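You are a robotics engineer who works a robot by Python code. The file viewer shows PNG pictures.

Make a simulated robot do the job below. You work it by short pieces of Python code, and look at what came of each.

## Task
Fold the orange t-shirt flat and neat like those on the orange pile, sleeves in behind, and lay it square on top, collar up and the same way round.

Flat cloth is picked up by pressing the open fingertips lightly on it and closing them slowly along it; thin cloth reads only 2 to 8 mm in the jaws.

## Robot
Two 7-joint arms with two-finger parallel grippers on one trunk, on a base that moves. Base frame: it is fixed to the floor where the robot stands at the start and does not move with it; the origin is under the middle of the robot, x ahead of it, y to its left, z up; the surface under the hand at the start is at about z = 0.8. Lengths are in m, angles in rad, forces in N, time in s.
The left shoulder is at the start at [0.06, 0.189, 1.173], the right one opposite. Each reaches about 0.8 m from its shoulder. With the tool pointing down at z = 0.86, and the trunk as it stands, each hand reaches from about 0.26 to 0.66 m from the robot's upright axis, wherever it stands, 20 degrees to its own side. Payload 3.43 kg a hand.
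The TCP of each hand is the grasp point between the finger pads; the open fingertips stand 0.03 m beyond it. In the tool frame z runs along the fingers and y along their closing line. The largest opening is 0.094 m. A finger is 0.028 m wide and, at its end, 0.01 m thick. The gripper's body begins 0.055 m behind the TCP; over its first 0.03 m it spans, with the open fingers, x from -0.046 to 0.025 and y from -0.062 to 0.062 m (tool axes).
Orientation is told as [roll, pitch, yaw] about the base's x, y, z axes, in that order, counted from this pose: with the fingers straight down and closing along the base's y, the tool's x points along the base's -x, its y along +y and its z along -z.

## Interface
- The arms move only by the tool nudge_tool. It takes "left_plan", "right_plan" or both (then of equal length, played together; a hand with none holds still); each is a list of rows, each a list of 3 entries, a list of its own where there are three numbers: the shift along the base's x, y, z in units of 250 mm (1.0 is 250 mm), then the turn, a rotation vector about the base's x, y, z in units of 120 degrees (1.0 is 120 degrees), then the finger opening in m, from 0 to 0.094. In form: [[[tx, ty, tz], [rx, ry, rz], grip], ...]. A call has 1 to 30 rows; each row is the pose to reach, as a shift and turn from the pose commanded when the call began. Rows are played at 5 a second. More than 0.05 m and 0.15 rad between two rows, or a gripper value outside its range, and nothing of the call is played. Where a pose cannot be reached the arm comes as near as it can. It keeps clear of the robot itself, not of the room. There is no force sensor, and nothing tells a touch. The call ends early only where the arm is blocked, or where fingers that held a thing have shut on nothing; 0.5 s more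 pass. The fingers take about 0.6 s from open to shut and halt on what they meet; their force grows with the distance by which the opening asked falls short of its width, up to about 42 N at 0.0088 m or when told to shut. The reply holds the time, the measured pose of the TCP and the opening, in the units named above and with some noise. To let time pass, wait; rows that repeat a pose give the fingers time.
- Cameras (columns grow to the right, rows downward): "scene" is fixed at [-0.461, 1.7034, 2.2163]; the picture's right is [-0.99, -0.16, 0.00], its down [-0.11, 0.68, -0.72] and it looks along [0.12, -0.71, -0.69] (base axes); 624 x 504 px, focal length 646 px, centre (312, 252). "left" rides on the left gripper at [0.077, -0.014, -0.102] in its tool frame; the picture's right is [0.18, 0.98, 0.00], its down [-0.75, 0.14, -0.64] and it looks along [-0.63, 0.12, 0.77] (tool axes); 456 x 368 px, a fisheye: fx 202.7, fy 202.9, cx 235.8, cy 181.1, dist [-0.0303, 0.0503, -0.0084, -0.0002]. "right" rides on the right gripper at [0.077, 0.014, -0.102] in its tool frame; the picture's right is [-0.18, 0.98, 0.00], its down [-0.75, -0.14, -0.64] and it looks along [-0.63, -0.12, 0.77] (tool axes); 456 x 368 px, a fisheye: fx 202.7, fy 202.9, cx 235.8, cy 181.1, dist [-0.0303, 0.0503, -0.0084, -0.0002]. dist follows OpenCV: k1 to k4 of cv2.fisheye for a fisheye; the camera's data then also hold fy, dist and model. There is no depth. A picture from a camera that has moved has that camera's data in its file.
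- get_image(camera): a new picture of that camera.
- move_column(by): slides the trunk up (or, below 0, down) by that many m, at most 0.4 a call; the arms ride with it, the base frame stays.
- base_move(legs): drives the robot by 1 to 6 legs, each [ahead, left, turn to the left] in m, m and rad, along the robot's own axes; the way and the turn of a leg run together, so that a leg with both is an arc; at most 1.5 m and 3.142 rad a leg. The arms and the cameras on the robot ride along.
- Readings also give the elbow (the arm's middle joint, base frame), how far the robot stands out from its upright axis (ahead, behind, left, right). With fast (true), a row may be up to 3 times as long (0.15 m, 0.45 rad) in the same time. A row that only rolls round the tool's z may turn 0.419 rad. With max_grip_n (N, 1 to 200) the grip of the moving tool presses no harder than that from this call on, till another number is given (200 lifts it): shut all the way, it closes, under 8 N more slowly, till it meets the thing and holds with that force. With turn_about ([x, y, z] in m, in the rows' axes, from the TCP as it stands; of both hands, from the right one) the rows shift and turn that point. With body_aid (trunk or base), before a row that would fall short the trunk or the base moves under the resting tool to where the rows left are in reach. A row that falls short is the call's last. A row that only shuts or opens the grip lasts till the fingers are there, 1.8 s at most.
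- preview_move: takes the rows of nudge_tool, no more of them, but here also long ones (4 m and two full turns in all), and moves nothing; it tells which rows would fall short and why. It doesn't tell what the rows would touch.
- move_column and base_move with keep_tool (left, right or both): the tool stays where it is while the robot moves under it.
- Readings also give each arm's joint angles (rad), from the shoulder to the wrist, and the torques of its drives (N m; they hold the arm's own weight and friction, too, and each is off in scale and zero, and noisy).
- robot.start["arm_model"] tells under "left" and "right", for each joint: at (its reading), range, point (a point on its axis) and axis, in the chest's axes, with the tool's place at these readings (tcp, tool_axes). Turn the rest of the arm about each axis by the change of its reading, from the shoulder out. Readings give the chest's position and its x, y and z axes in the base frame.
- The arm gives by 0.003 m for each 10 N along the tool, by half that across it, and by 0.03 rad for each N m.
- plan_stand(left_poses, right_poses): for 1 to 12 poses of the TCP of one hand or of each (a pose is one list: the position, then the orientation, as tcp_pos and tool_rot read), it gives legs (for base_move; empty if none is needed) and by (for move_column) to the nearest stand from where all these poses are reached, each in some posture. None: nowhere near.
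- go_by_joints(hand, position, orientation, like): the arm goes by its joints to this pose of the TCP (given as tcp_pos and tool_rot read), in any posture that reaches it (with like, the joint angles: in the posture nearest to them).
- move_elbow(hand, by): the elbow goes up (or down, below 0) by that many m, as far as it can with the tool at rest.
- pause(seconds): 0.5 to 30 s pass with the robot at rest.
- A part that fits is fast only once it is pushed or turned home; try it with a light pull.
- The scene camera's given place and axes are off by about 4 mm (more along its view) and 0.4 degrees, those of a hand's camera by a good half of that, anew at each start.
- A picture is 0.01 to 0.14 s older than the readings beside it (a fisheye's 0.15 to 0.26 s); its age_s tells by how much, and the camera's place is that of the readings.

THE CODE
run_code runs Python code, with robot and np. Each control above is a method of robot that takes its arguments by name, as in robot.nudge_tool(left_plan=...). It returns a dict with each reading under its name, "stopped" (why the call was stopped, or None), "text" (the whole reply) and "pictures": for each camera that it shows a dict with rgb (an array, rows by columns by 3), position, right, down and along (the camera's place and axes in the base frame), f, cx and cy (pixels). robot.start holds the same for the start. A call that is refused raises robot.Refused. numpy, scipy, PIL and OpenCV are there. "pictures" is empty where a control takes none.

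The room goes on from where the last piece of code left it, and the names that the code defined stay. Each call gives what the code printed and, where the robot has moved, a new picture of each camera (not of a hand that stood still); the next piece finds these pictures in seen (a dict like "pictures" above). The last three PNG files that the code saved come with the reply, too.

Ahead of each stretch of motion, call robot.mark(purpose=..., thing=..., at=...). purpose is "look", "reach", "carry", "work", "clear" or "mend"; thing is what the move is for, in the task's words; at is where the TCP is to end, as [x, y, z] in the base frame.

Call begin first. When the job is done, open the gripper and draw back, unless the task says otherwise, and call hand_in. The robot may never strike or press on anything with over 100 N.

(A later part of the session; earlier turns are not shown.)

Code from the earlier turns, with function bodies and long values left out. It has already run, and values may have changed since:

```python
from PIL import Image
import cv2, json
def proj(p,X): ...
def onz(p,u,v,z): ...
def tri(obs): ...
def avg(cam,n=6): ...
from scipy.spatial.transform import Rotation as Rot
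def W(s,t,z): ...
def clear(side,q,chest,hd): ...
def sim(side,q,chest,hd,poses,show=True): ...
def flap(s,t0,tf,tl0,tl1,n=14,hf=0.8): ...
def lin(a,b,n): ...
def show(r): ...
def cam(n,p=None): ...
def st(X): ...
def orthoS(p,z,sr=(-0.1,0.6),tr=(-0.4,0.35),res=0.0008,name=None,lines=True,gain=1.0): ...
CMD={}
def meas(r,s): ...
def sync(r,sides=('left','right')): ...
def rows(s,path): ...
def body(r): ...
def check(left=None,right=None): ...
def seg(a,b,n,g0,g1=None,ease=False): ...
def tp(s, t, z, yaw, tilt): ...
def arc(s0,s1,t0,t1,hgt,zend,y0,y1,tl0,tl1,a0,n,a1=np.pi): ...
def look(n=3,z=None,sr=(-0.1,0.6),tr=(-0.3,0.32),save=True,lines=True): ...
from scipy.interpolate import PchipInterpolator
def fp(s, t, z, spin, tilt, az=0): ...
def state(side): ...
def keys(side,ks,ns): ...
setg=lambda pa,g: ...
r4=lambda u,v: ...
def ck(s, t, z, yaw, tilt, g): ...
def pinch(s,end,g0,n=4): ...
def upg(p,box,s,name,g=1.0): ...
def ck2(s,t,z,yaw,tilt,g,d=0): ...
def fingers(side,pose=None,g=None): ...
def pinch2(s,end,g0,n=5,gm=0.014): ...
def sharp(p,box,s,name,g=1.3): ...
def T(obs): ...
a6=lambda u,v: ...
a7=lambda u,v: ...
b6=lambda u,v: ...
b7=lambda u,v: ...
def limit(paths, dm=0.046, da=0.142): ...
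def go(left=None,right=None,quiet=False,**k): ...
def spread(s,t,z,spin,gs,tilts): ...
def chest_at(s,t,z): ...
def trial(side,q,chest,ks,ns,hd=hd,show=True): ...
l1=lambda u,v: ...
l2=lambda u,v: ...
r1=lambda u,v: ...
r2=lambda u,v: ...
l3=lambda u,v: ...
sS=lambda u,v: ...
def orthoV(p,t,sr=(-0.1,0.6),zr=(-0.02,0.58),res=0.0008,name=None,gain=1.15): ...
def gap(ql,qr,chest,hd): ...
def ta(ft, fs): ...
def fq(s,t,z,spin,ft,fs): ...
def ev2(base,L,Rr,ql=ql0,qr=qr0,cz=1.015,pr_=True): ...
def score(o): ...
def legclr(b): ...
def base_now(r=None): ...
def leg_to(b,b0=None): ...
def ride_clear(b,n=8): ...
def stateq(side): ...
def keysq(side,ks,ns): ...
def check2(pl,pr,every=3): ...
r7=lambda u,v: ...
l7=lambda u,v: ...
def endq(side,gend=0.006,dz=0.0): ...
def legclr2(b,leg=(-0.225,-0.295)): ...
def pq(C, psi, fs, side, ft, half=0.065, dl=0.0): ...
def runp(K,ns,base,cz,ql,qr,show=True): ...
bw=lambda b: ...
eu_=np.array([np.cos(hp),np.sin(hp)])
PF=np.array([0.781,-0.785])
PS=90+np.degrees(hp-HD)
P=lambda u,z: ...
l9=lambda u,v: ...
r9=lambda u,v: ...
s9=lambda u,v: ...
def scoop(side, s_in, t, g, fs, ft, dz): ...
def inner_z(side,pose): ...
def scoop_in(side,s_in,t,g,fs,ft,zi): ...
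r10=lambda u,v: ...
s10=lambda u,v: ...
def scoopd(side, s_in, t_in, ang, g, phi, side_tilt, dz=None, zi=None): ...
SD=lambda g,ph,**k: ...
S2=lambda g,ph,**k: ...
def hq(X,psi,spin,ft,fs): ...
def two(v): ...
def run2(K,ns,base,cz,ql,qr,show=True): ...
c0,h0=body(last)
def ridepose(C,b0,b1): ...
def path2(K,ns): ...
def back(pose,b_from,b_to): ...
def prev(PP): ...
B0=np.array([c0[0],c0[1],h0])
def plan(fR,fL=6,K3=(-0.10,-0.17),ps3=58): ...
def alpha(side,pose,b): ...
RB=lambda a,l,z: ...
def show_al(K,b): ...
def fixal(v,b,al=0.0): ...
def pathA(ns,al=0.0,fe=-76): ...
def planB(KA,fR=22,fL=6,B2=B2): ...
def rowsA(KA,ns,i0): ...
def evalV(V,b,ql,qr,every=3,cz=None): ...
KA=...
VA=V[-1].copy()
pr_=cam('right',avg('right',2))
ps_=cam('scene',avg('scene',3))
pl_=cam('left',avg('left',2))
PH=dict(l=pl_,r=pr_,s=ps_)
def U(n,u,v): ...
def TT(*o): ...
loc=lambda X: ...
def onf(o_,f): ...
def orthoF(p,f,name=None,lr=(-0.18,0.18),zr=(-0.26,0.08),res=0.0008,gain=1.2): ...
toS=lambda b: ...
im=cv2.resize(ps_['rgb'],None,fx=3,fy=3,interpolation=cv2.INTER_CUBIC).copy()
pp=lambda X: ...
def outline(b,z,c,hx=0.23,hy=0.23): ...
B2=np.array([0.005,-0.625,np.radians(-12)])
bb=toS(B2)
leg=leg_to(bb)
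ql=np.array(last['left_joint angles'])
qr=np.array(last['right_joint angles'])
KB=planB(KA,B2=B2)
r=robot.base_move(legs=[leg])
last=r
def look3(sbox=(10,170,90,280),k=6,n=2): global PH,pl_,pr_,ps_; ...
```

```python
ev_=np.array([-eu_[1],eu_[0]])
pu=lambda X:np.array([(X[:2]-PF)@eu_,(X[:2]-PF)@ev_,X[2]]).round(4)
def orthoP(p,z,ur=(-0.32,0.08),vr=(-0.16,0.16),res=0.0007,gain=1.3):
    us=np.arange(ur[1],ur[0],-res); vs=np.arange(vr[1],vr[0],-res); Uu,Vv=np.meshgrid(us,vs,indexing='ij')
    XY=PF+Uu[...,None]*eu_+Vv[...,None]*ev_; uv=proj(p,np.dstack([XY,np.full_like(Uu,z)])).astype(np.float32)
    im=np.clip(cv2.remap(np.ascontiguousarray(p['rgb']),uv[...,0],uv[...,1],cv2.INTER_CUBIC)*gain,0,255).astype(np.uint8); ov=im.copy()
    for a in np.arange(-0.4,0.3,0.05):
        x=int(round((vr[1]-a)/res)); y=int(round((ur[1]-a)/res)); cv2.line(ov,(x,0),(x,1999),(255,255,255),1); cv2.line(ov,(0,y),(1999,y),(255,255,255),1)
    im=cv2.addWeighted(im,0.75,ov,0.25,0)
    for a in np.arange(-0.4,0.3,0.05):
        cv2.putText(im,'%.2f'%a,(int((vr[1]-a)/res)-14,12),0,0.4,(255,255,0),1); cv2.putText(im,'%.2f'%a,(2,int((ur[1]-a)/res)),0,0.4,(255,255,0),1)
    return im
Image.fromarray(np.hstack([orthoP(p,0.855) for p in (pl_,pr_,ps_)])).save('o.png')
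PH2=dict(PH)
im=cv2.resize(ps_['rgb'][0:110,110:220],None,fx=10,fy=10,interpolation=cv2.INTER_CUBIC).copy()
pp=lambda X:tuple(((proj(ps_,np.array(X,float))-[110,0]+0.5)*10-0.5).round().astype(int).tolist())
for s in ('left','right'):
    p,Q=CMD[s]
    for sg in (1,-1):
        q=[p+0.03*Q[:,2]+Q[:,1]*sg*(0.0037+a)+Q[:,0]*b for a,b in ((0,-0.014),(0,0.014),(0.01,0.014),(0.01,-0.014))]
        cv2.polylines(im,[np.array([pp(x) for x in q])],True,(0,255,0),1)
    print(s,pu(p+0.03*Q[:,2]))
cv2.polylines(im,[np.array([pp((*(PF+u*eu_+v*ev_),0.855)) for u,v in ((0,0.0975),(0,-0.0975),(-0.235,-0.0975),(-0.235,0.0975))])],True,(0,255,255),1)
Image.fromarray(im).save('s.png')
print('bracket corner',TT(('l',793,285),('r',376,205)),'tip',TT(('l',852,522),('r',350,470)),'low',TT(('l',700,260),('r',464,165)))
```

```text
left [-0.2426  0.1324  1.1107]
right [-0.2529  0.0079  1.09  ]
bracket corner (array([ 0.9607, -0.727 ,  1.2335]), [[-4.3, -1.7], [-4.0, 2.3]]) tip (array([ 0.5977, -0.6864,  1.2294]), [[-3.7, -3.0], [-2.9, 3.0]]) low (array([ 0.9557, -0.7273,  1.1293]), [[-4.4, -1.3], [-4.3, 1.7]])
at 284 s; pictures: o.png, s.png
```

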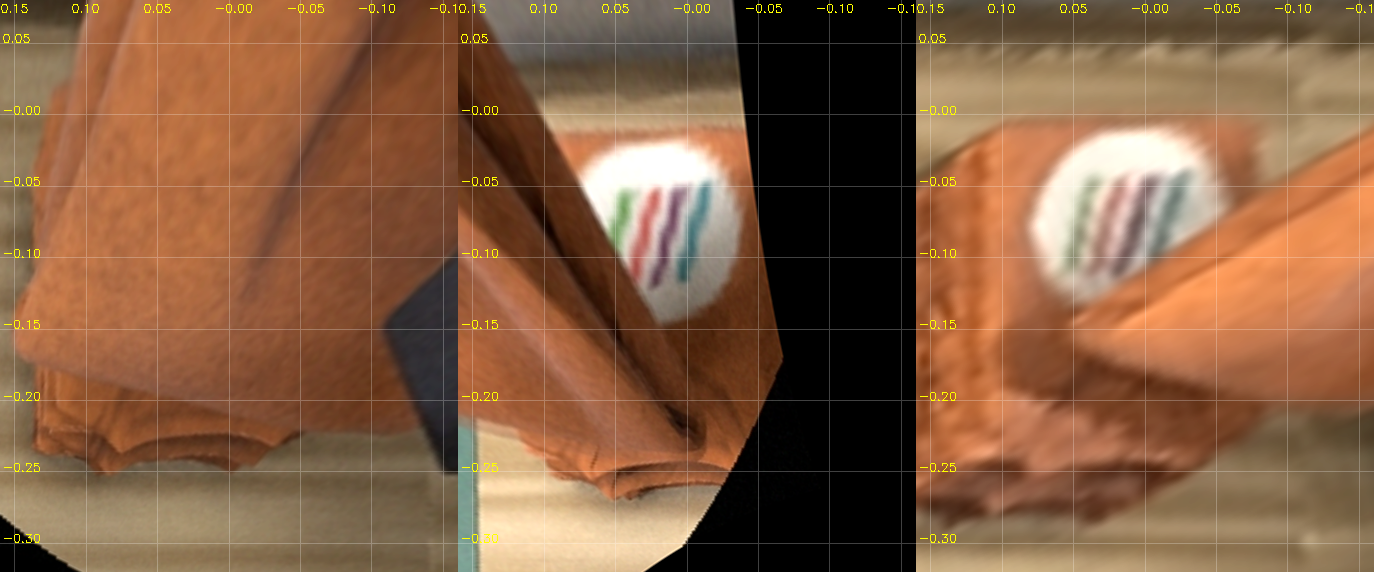

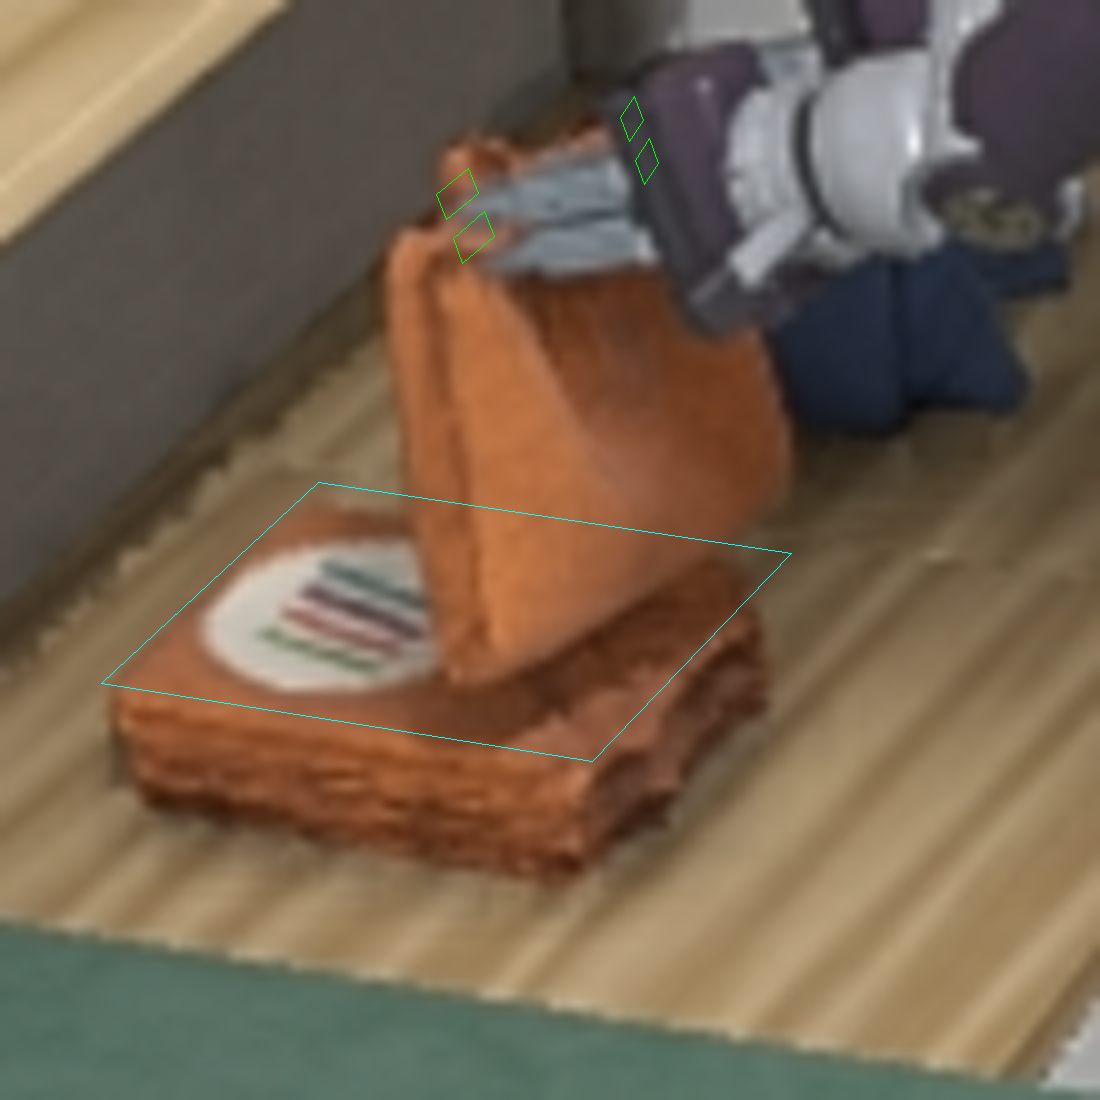

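```python
def crop(p,box,k=8,gain=1.4):
    im=cv2.resize(np.clip(p['rgb'][box[0]:box[1],box[2]:box[3]]*gain,0,255).astype(np.uint8),None,fx=k,fy=k,interpolation=cv2.INTER_CUBIC).copy()
    for u in range((box[2]//10+1)*10,box[3],10): x=int((u-box[2]+0.5)*k); cv2.line(im,(x,0),(x,8),(0,255,0),1); cv2.putText(im,str(u),(x-12,22),0,0.4,(0,255,0),1)
    for v in range((box[0]//10+1)*10,box[1],10): y=int((v-box[0]+0.5)*k); cv2.line(im,(0,y),(8,y),(0,255,0),1); cv2.putText(im,str(v),(10,y+4),0,0.4,(0,255,0),1)
    return im
Image.fromarray(np.hstack([crop(pl_,(70,210,40,100),7),crop(pr_,(0,140,300,440),7)])).save('o.png')
Image.fromarray(crop(ps_,(45,92,115,192),16,1.2)).save('s.png')
```

```text
at 284 s; pictures: o.png, s.png
```

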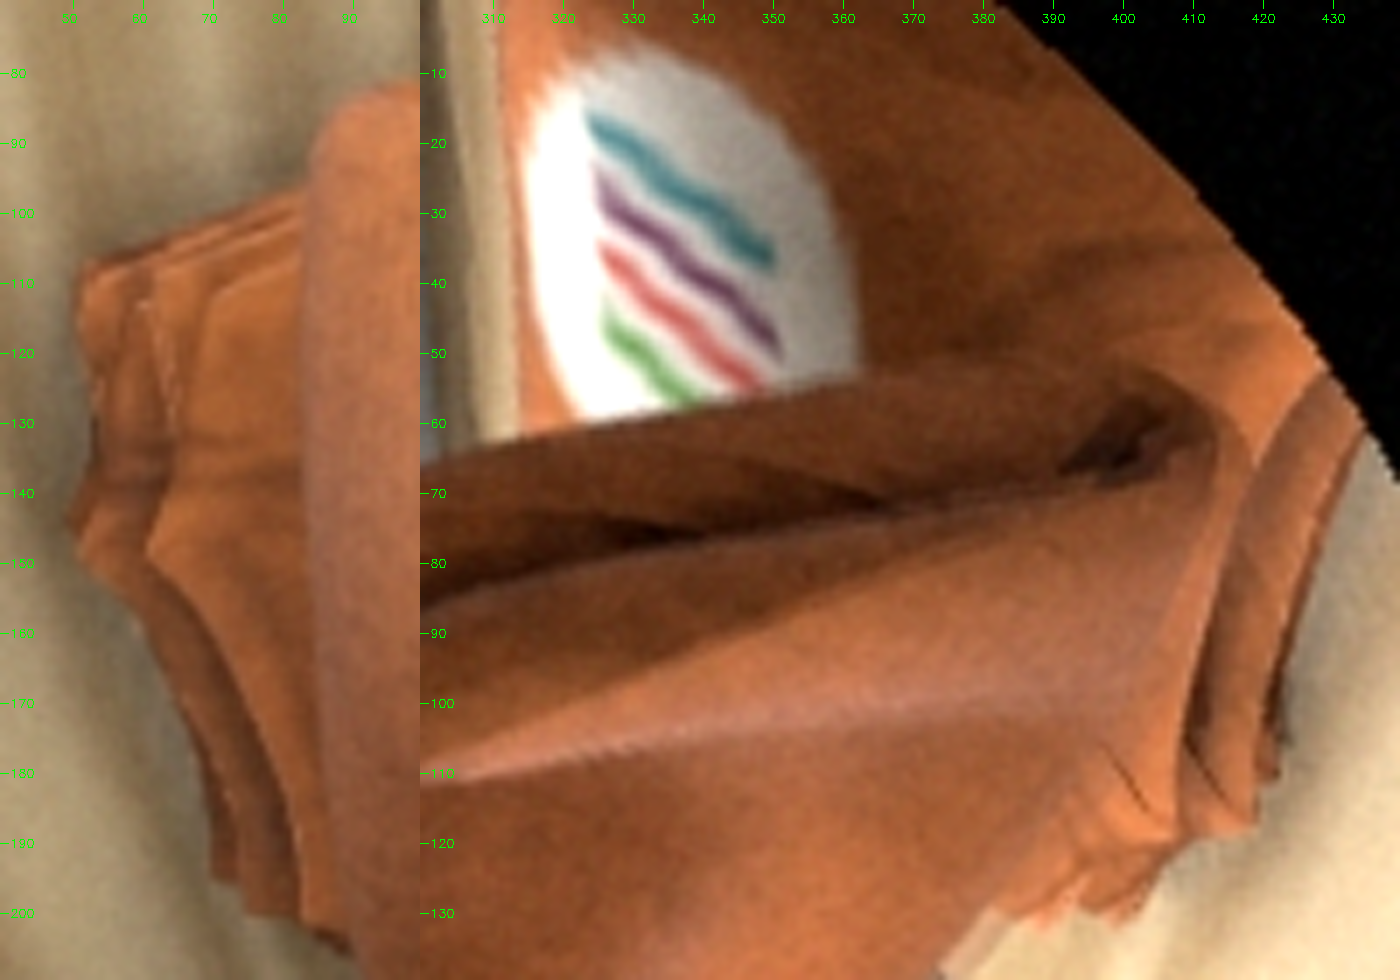

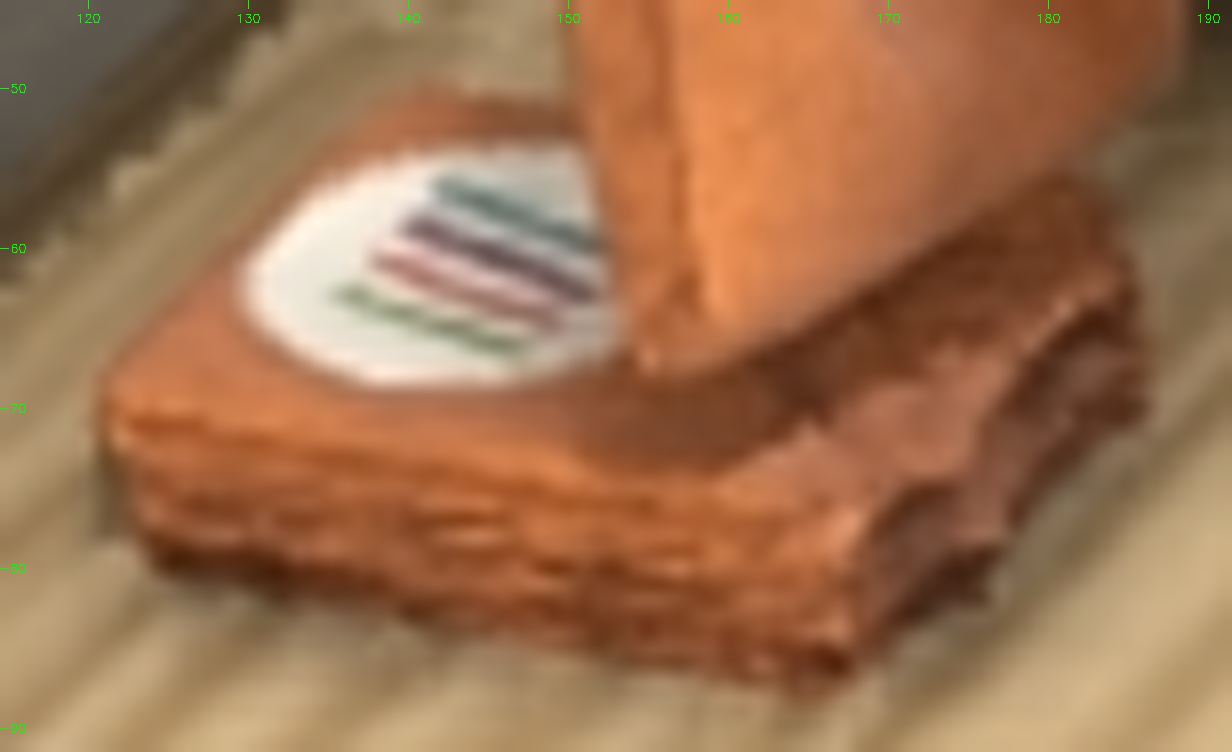

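```python
from scipy.optimize import least_squares
d25=lambda u,v:((u+0.5)/2.5-0.5,(v+0.5)/2.5-0.5)
OB={'neckL':dict(l=(61,147.5),r=(407,119),s=(175.5,73.5)),'neck2':dict(l=(51,148),r=(418,117.5)),'neckR':dict(l=(83,200.5),s=(184.5,62)),
 'teal':dict(r=(323.5,17.5),s=(141.8,55.8)),'purF':dict(r=(325,26.5),s=(139.8,58.5)),'purN':dict(r=(351,50),s=(151.5,63)),'red':dict(r=(325.5,36),s=(137.8,60.8)),'green':dict(r=(326,45.5),s=(135.3,62.7)),
 'shL':dict(l=(70.5,112),s=(167,76.5)),'bc':dict(l=d25(793,285),r=d25(376,205)),'bt':dict(l=d25(852,522),r=d25(350,470)),'bl':dict(l=d25(700,260),r=d25(464,165)),
 'LB':dict(l=(87,85),s=(155.5,67),r=(349,171)),'LT':dict(l=(259,106),s=(149.3,23.5))}
tips={k:CMD[s][0]+0.03*CMD[s][1][:,2] for k,s in (('l','left'),('r','right'))}
def moved(p,rv,t,c):
    R_=Rot.from_rotvec(rv).as_matrix(); q=dict(p); q['position']=c+R_@(np.array(p['position'])-c)+t
    for k in ('right','down','along'): q[k]=R_@np.array(p[k])
    return q
def cams(x,P_=None):
    P_=P_ or PH2
    return dict(l=moved(P_['l'],x[0:3],x[3:6],tips['l']),r=moved(P_['r'],x[6:9],x[9:12],tips['r']),s=moved(P_['s'],np.array([0,0,x[15]]),x[12:15],np.array([0,-0.62,0.])))
names=list(OB); X0=np.array([tri([(PH2[k],*uv) for k,uv in OB[n].items()])[0] for n in names])
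pL,QL=CMD['left']; ftU=pL+0.03*QL[:,2]+QL[:,1]*np.sign(QL[2,1])*0.008
def res(x):
    C=cams(x); X=x[16:].reshape(-1,3); out=[]
    for n,Xn in zip(names,X):
        for k,uv in OB[n].items(): out+=list((proj(C[k],Xn)-uv)/((0.6 if k=='s' else 1.2)*(3 if n in('LB','LT','shL') else 1)))
    out+=list((proj(C['s'],ftU+x[3:6])-np.array([157.3,20.3]))/1.2)
    out+=list(x[0:3]/0.015)+list(x[3:6]/0.003)+list(x[6:9]/0.015)+list(x[9:12]/0.003)+list(x[12:15]/[0.008,0.008,0.003])+[x[15]/0.006]
    return np.array(out)
sol=least_squares(res,np.r_[np.zeros(16),X0.ravel()]); xs=sol.x; print('cost',sol.cost,len(sol.fun))
print(np.degrees(xs[0:3]).round(2),xs[3:6].round(4),np.degrees(xs[6:9]).round(2),xs[9:12].round(4),xs[12:15].round(4),np.degrees(xs[15]))
for n,X in zip(names,xs[16:].reshape(-1,3)): print(n,pu(X))
CB=cams(xs)
zt=np.mean([X[2] for n,X in zip(names,xs[16:].reshape(-1,3)) if n in('teal','purF','purN','red','green')])
for n,uv in dict(FL=(121.3,69.5),FR=(141.5,49.5),NL=(167.5,76.5),NR=(181,55.5)).items(): print(n,pu(onz(CB['s'],*uv,zt-0.003)))
Image.fromarray(np.hstack([orthoP(CB[k],zt) for k in 'lrs'])).save('o.png')
```

```text
cost 9.651512306440145 78
[-0.26  1.48 -0.11] [-0.002  -0.0001 -0.0038] [ 0.31 -1.12 -0.18] [ 0.0012 -0.0002  0.0037] [0.0052 0.002  0.0001] 0.04661215055233146
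neckL [-0.2457  0.0743  0.853 ]
neck2 [-0.2511  0.0732  0.8309]
neckR [-0.2397 -0.0328  0.8529]
teal [-0.0432 -0.0119  0.8632]
purF [-0.0422  0.0062  0.8594]
purN [-0.112   0.0282  0.8584]
red [-0.0423  0.0255  0.8583]
green [-0.0419  0.0455  0.8581]
shL [-0.2244  0.1209  0.8638]
bc [0.173  0.0809 1.2334]
bt [-0.1943  0.0704  1.2304]
bl [0.1647 0.0797 1.1285]
LB [-0.2309  0.1672  0.932 ]
LT [-0.2247  0.1643  1.1146]
FL [-0.0108  0.1135  0.8565]
FR [-0.0054 -0.0768  0.8565]
NL [-0.2294  0.1104  0.8565]
NR [-0.2016 -0.0766  0.8565]
at 284 s; pictures: o.png
```

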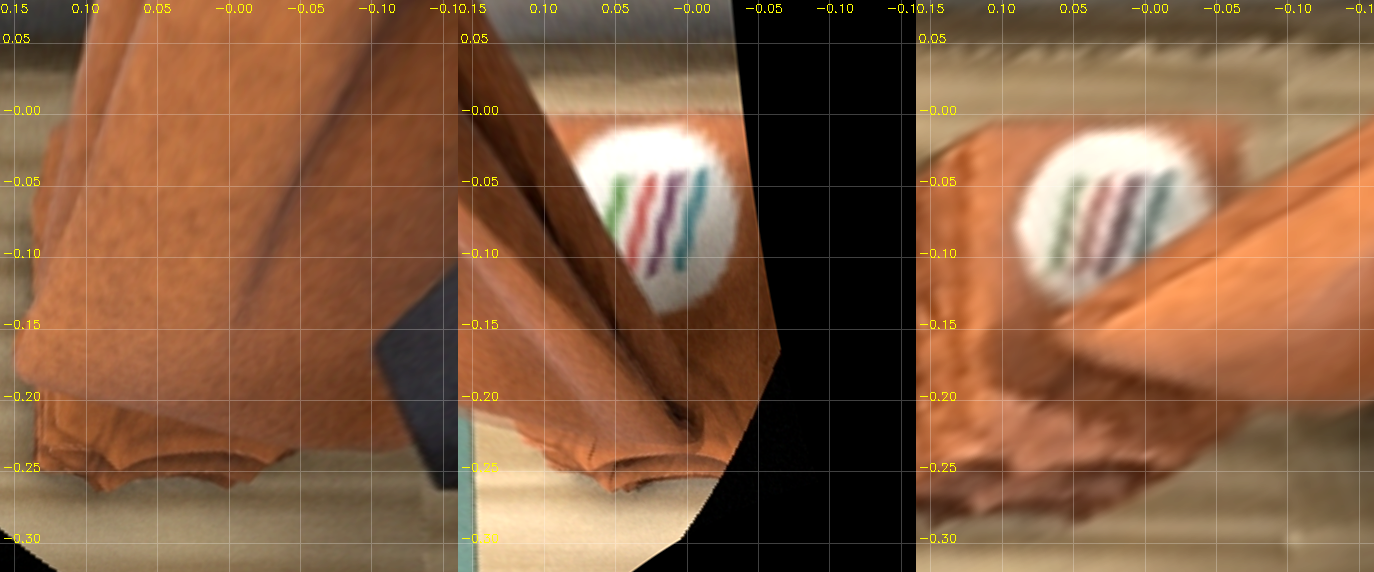

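```python
for uvr,uvs in [((409,60),(187.5,48.5)),((413,63),(187.5,50))]:
    X,e=tri([(CB['r'],*uvr),(CB['s'],*uvs)]); print('RB',pu(X),e)
X,e=tri([(CB['r'],232,96),(CB['s'],170,13)]); print('RT',pu(X),e)
c0,h0=body(last); B0=np.array([c0[0],c0[1],h0])
ql=np.array(last['left_joint angles']); qr=np.array(last['right_joint angles'])
def state2():
    tl=CMD['left'][0]+0.03*CMD['left'][1][:,2]; tr=CMD['right'][0]+0.03*CMD['right'][1][:,2]
    def f(x):
        a,b=two(np.r_[(tl+tr)/2,x]); return np.r_[a[0]-CMD['left'][0],b[0]-CMD['right'][0],0.2*Rot.from_matrix(a[1]@CMD['left'][1].T).as_rotvec(),0.2*Rot.from_matrix(b[1]@CMD['right'][1].T).as_rotvec()]
    s=least_squares(f,[90,-76,7,21,-2,0.063,0,0.01],x_scale=[50,50,50,50,50,1,1,1]); return np.r_[(tl+tr)/2,s.x],np.abs(s.fun).max()
v0,e=state2(); print(v0.round(4),e)
P3=lambda u,v,z:(*(PF+u*eu_+v*ev_),z)
PS2=PS+0.8
KB=[v0,(*P3(-0.12,0.04,1.083),PS2-2,-80,7,22,-2,0.063,0,0.010),(*P3(-0.006,0.024,1.058),PS2,-83,6,22,-2,0.063,0,0.003)]
KC=[KB[-1],(*P3(-0.02,0.024,1.035),PS2,-83,6,22,-2,0.063,0,0.003),(*P3(-0.11,0.024,0.965),PS2,-78,6,22,-2,0.063,0,0.004),(*P3(-0.19,0.024,0.88),PS2,-70,6,22,-2,0.063,0,0.006)]
a,b,_=run2(KB,[7,7],B0,c0[2],ql,qr); _=run2(KC,[3,6,6],B0,c0[2],a,b)
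print(prev(path2(KB,[7,7])+path2(KC,[3,6,6]))['text'])
```

```text
RB [-0.2614 -0.0327  0.9209] [[3.1, 0.6], [-0.6, -0.4]]
RB [-0.2624 -0.0296  0.9153] [[2.4, 0.5], [-0.5, -0.3]]
RT [-0.2183 -0.0131  1.0806] [[2.2, 0.1], [-0.1, -0.5]]
[ 5.45400e-01 -6.81100e-01  1.10040e+00  8.67980e+01 -7.59354e+01
  7.47320e+00  2.19456e+01 -1.70820e+00  6.25000e-02 -1.30000e-03
  2.08000e-02] 0.0004405796247779108
   [0.55, -0.68, 1.1, 86.8, -75.94] [-0.31 -0.18  0.46  1.99 -2.32  0.59  0.9 ] [-0.38  0.06  0.24  2.08 -0.02 -0.58 -1.44] e 0.000 0.000 sh 0.056 0.096 g 0.056
   [0.67, -0.73, 1.08, 90.93, -80.0] [-0.29  0.28  0.41  1.54 -2.29  0.65  0.89] [-0.18  0.48  0.16  1.64 -0.5  -0.59 -1.09] e 0.000 0.000 sh 0.045 0.106 g 0.057
   [0.78, -0.76, 1.06, 92.93, -83.0] [-0.25  0.77  0.24  1.06 -2.19  0.57  0.74] [-0.11  0.98 -0.03  1.07 -0.88 -0.49 -0.72] e 0.000 0.000 sh 0.064 0.139 g 0.058
   max err 0.000 0.000 min shelf 0.033 0.087 gap 0.056
   [0.78, -0.76, 1.06, 92.93, -83.0] [-0.25  0.77  0.24  1.06 -2.19  0.57  0.74] [-0.11  0.98 -0.03  1.07 -0.88 -0.49 -0.72] e 0.000 0.000 sh 0.064 0.139 g 0.058
   [0.76, -0.76, 1.03, 92.93, -83.0] [-0.26  0.73  0.31  1.11 -2.29  0.63  0.85] [-0.12  0.93  0.04  1.16 -0.74 -0.56 -0.87] e 0.000 0.000 sh 0.082 0.156 g 0.058
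   [0.68, -0.75, 0.96, 92.93, -78.0] [-0.33  0.49  0.54  1.44 -2.39  0.82  1.08] [-0.12  0.69  0.25  1.56 -0.52 -0.79 -1.15] e 0.000 0.000 sh 0.142 0.205 g 0.058
   [0.6, -0.73, 0.88, 92.93, -70.0] [-0.41  0.42  0.69  1.63 -2.38  0.91  1.23] [-0.13  0.63  0.4   1.79 -0.44 -0.95 -1.25] e 0.000 0.000 sh 0.188 0.241 g 0.058
   max err 0.000 0.000 min shelf 0.064 0.139 gap 0.058
every row is in reach
at 284 s; pictures: scene
```

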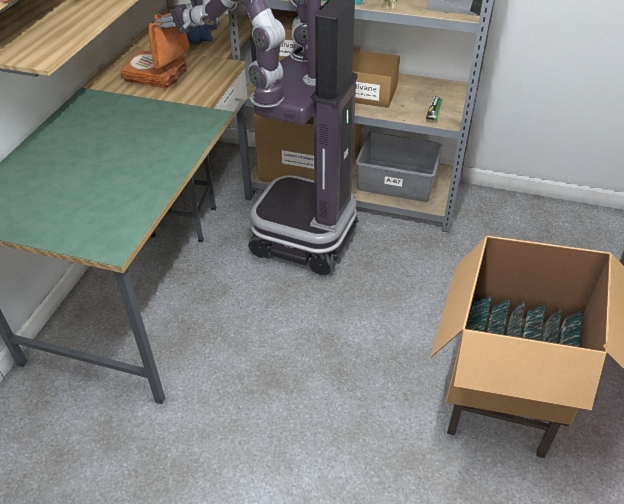

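```python
def smooth2(K,ns,N,a=0.8):
    K=np.array(K,float); Tt=np.r_[0,np.cumsum(ns)]; k=np.linspace(0,1,N+1)[1:]; k=(1-a)*k+a*(0.5-0.5*np.cos(np.pi*k))
    return PchipInterpolator(Tt,K)(k*Tt[-1])
KB=[v0,(*P3(-0.125,0.04,1.082),PS2-1,-80,7,22,-2,0.0625,0,0.013),(*P3(-0.004,0.023,1.056),PS2+2,-83,5,21,-2,0.063,0,0.009)]
V=smooth2(KB,[7,7],13); evalV(V,B0,ql,qr,3)
pl=[(*two(v)[0],0.0) for v in V]; pr=[(*two(v)[1],0.0) for v in V]
t=prev([two(v) for v in V])['text']; print(t)
if 'every row' in t:
    robot.mark(purpose='carry',thing='orange t-shirt',at=((pl[-1][0]+pr[-1][0])/2).round(3).tolist())
    r=go(left=pl,right=pr); VA=V[-1].copy()
    look3((0,110,90,220),9)
```

```text
0 [-0.31 -0.15  0.46  1.97 -2.32  0.6   0.9 ] [-0.36  0.08  0.24  2.06 -0.05 -0.59 -1.41] e 0.000 0.000 sh 0.052 0.094 g 0.056
   3 [-0.32  0.03  0.45  1.79 -2.29  0.66  0.9 ] [-0.25  0.24  0.22  1.9  -0.3  -0.61 -1.24] e 0.000 0.000 sh 0.034 0.089 g 0.056
   6 [-0.31  0.32  0.4   1.5  -2.25  0.67  0.85] [-0.16  0.52  0.15  1.6  -0.57 -0.61 -1.04] e 0.000 0.000 sh 0.048 0.113 g 0.056
   9 [-0.28  0.62  0.3   1.21 -2.2   0.63  0.77] [-0.12  0.83  0.04  1.25 -0.78 -0.55 -0.83] e 0.000 0.000 sh 0.066 0.135 g 0.058
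   12 [-0.26  0.78  0.23  1.05 -2.15  0.58  0.7 ] [-0.11  1.01 -0.04  1.04 -0.93 -0.5  -0.67] e 0.000 0.000 sh 0.064 0.145 g 0.059
   12 [-0.26  0.78  0.23  1.05 -2.15  0.58  0.7 ] [-0.11  1.01 -0.04  1.04 -0.93 -0.5  -0.67] e 0.000 0.000 sh 0.064 0.145 g 0.059
   err 0.000 0.000 shelf 0.034 0.088 gap 0.056 q6L 0.68
every row is in reach
left err mm [ 0.   1.4 -0.3] rot [-0.004  0.002  0.004] open 0.0073 q [-0.26, 0.754, 0.253, 1.047, -2.149, 0.585, 0.703] tq [0.28, -16.75, -11.59, -5.78, -0.47, 0.81, 0.02]
right err mm [0.2 1.7 0.9] rot [ 0.003  0.001 -0.001] open 0.007 q [-0.108, 0.986, -0.021, 1.042, -0.923, -0.497, -0.677] tq [-0.14, -19.26, -12.4, -6.19, 0.47, -0.85, 0.06]
stopped None t 288.1 chest [-0.0052 -0.6277  1.0149] shelf [0.062, 0.141]
at 289 s; pictures: scene, right, left, r.png, l.png, s.png
```

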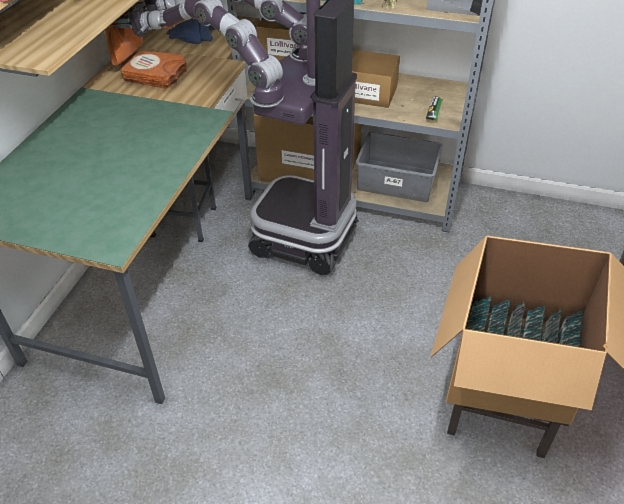

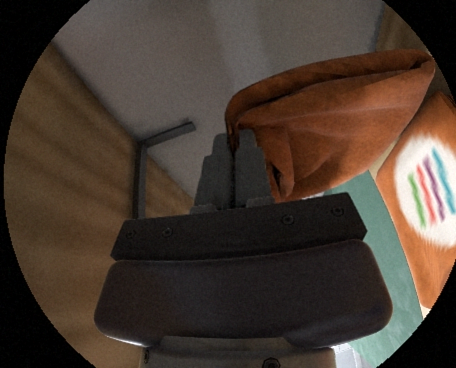

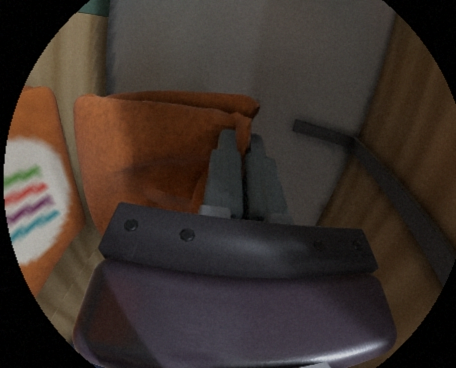

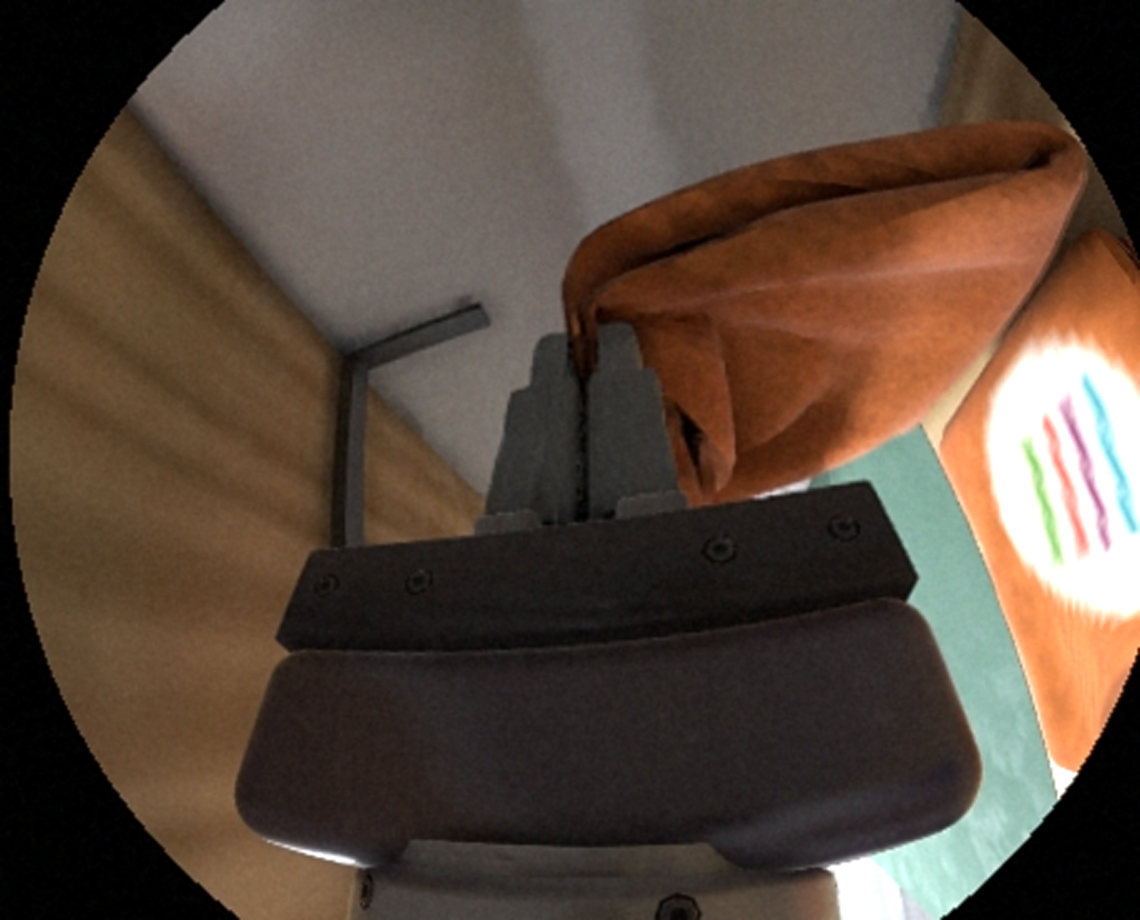

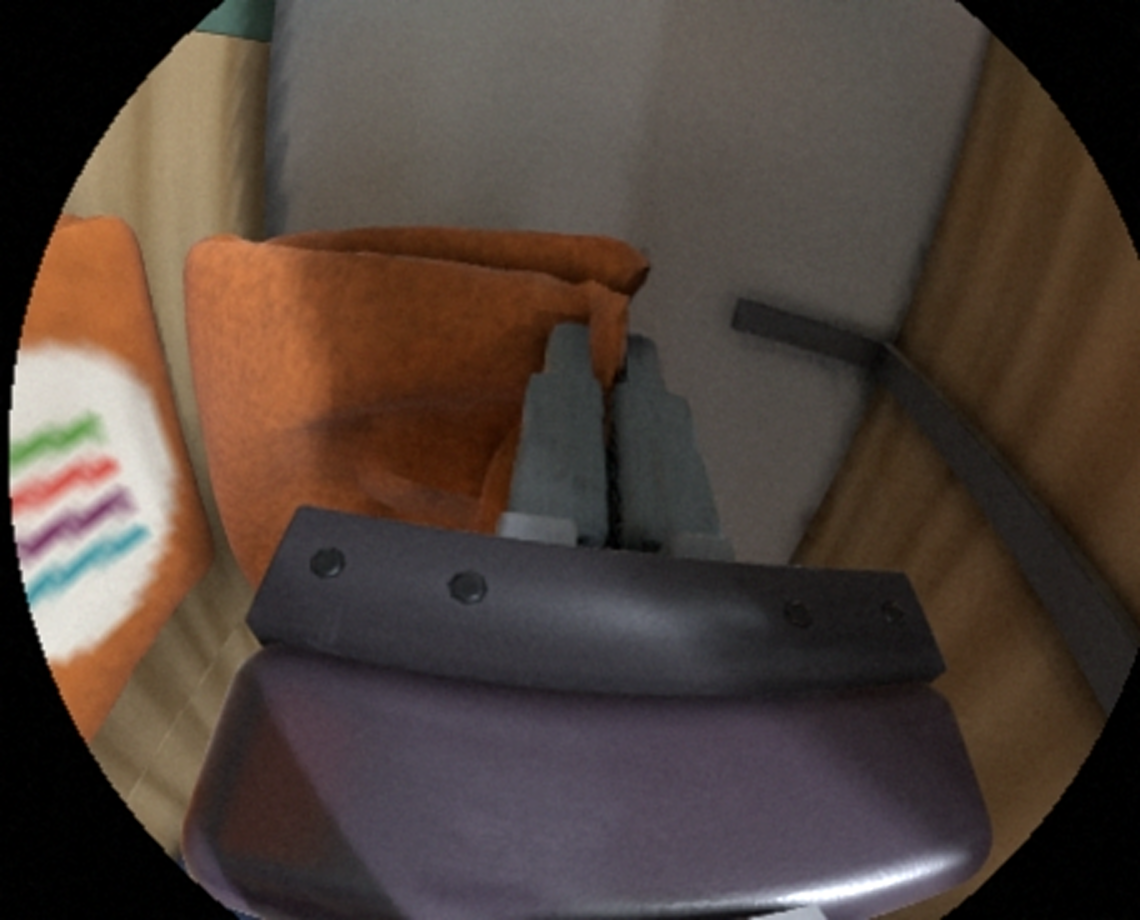

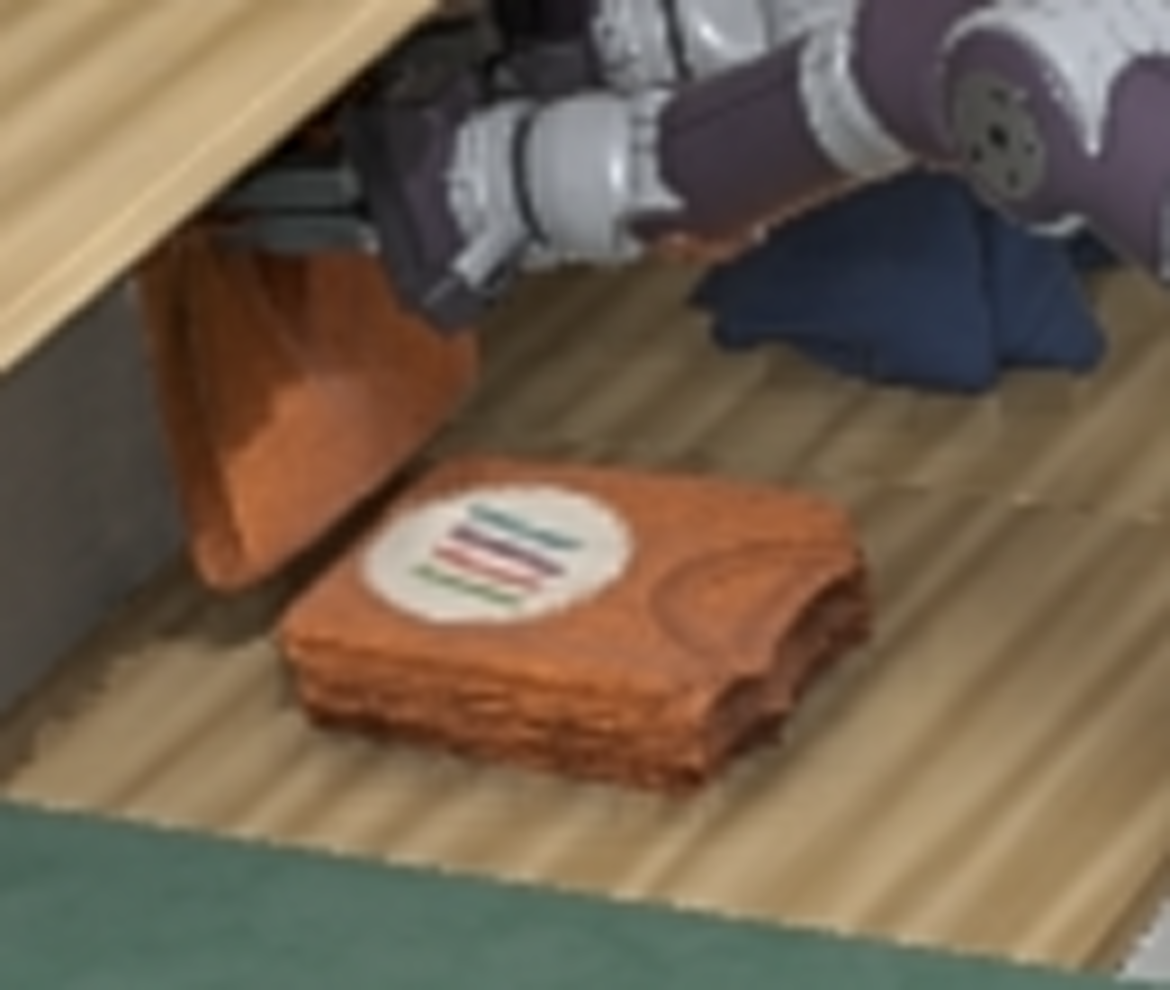

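```python
def bundle(OB,P_,loose=(),extra=None):
    tp={k:CMD[s][0]+0.03*CMD[s][1][:,2] for k,s in (('l','left'),('r','right'))}
    def cs(x): return dict(l=moved(P_['l'],x[0:3],x[3:6],tp['l']),r=moved(P_['r'],x[6:9],x[9:12],tp['r']),s=moved(P_['s'],np.array([0,0,x[15]]),x[12:15],np.array([0,-0.62,0.])))
    names=list(OB); X0=np.array([tri([(P_[k],*uv) for k,uv in OB[n].items()])[0] for n in names])
    def res(x):
        C=cs(x); out=[]
        for n,Xn in zip(names,x[16:].reshape(-1,3)):
            for k,uv in OB[n].items(): out+=list((proj(C[k],Xn)-uv)/((0.6 if k=='s' else 1.2)*(3 if n in loose else 1)))
        d=x[:16]-xs[:16]
        return np.r_[out,d[0:3]/0.01,d[3:6]/0.002,d[6:9]/0.01,d[9:12]/0.002,d[12:15]/0.003,d[15]/0.003]
    s=least_squares(res,np.r_[xs[:16],X0.ravel()]); x=s.x; print('cost',round(s.cost,1),len(s.fun),np.degrees(x[0:3]).round(2),x[3:6].round(4),np.degrees(x[6:9]).round(2),x[9:12].round(4),x[12:15].round(4))
    for n,X in zip(names,x[16:].reshape(-1,3)): print('  ',n,pu(X))
    return cs(x),x
s9=lambda u,v:(90+(u+0.5)/9-0.5,(v+0.5)/9-0.5)
def ob(l=None,r=None,s=None,sf=s9):
    d={}
    if l: d['l']=d25(*l)
    if r: d['r']=d25(*r)
    if s: d['s']=sf(*s)
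    return d
OB3=dict(green=ob((97,427),(1030,440),(415,568)),red=ob((115,465),(1048,420),(435,552)),pur=ob((130,498),(1068,398),(453,532)),teal=ob((146,533),(1087,376),(470,510)),
 greenN=ob(None,(1057,562),(520,602)),redN=ob(None,(1082,555),(538,585)),purN=ob(None,(1106,548),(560,572)),FL=ob((125,220),(942,445),(283,630)),FR=ob((212,555),(1097,230),(455,457)),
 bl=ob((735,315),(485,315)),bc=ob((885,355),(352,362)),LB=ob((200,243),(915,432),(225,588)),RB=ob(None,(1085,160),(475,375)))
PH3=dict(PH); CB3,x3=bundle(OB3,PH3,('FL','FR','LB','RB'))
Image.fromarray(np.hstack([orthoP(CB3[k],0.858) for k in 'lrs'])).save('o.png')
for s in ('left','right'): print(pu(CMD[s][0]+0.03*CMD[s][1][:,2]))
```

```text
cost 4.4 82 [-0.08  1.47 -0.17] [-0.0027  0.0004 -0.0043] [ 0.31 -1.27 -0.19] [ 0.0023 -0.0005  0.0043] [ 0.0043  0.0016 -0.0001]
   green [-0.045   0.043   0.8559]
   red [-0.0437  0.023   0.8567]
   pur [-0.0429  0.0039  0.8573]
   teal [-0.0432 -0.0155  0.8605]
   greenN [-0.1065  0.0591  0.8583]
   redN [-0.1078  0.0405  0.8576]
   purN [-0.1096  0.0242  0.8567]
   FL [-0.0109  0.1214  0.8567]
   FR [-0.0079 -0.0625  0.8594]
   bl [0.1589 0.0791 1.1283]
   bc [0.1651 0.0818 1.2419]
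   LB [0.0088 0.1109 0.8791]
   RB [-0.006  -0.0941  0.8891]
[-0.0071  0.0859  1.0605]
[-9.0000e-04 -3.9900e-02  1.0515e+00]
at 289 s; pictures: o.png
```

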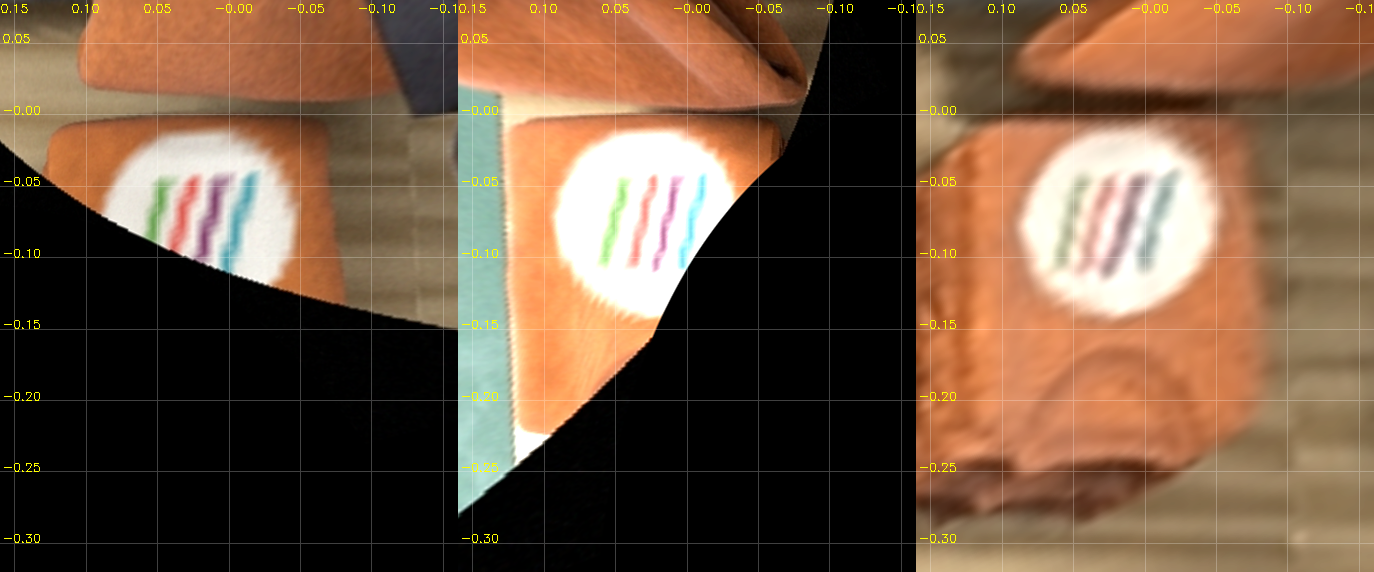

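```python
ql=np.array(last['left_joint angles']); qr=np.array(last['right_joint angles'])
KC=[VA,(*P3(-0.005,0.036,1.037),PS+6,-83,4,21,-2,0.063,0,0.015),(*P3(-0.052,0.034,1.002),PS+5,-81,4,21,-2,0.063,-0.001,0.014),
    (*P3(-0.118,0.029,0.949),PS+3.5,-76,4,22,-2,0.063,-0.002,0.011),(*P3(-0.168,0.026,0.897),PS+2.5,-70,3,22,-2,0.063,-0.003,0.009)]
V=smooth2(KC,[4,4,5,5],18,0.3); evalV(V,B0,ql,qr,3)
pl=[(*two(v)[0],0.0) for v in V]; pr=[(*two(v)[1],0.0) for v in V]
t=prev([two(v) for v in V])['text']; print(t)
if 'every row' in t:
    robot.mark(purpose='carry',thing='orange t-shirt',at=((pl[-1][0]+pr[-1][0])/2).round(3).tolist())
    r=go(left=pl,right=pr); VA=V[-1].copy()
    look3((0,110,90,220),9)
```

```text
0 [-0.26  0.77  0.25  1.04 -2.14  0.59  0.7 ] [-0.11  1.02 -0.03  1.01 -0.97 -0.51 -0.64] e 0.000 0.000 sh 0.065 0.146 g 0.059
   3 [-0.26  0.76  0.27  1.05 -2.16  0.63  0.73] [-0.11  1.07 -0.04  0.98 -1.   -0.54 -0.62] e 0.000 0.000 sh 0.073 0.153 g 0.061
   6 [-0.27  0.66  0.38  1.17 -2.26  0.69  0.87] [-0.11  0.94  0.07  1.15 -0.81 -0.62 -0.84] e 0.000 0.000 sh 0.093 0.170 g 0.061
   9 [-0.3   0.53  0.51  1.34 -2.34  0.77  1.01] [-0.11  0.79  0.2   1.39 -0.66 -0.73 -1.02] e 0.000 0.000 sh 0.125 0.196 g 0.062
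   12 [-0.34  0.45  0.6   1.47 -2.37  0.82  1.1 ] [-0.11  0.7   0.29  1.56 -0.59 -0.8  -1.11] e 0.000 0.000 sh 0.153 0.222 g 0.063
   15 [-0.36  0.41  0.66  1.55 -2.4   0.83  1.17] [-0.11  0.65  0.35  1.65 -0.55 -0.84 -1.15] e 0.000 0.000 sh 0.171 0.233 g 0.064
   17 [-0.37  0.4   0.69  1.58 -2.41  0.83  1.2 ] [-0.12  0.64  0.37  1.69 -0.54 -0.85 -1.17] e 0.000 0.000 sh 0.178 0.236 g 0.065
   err 0.000 0.000 shelf 0.065 0.146 gap 0.059 q6L 0.83
every row is in reach
left err mm [-0.2  1.7  0.3] rot [-0.001  0.     0.001] open 0.0073 q [-0.367, 0.367, 0.723, 1.569, -2.416, 0.831, 1.201] tq [0.13, -12.03, -9.52, -3.83, -0.22, 1.0, 0.03]
right err mm [-0.3  1.4  0.3] rot [0.    0.001 0.005] open 0.007 q [-0.119, 0.623, 0.394, 1.681, -0.539, -0.853, -1.166] tq [-0.38, -14.74, -10.24, -4.01, 0.17, -0.99, 0.12]
stopped None t 292.8 chest [-0.0062 -0.6275  1.015 ] shelf [0.18, 0.236]
at 293 s; pictures: scene, right, left, r.png, l.png, s.png
```

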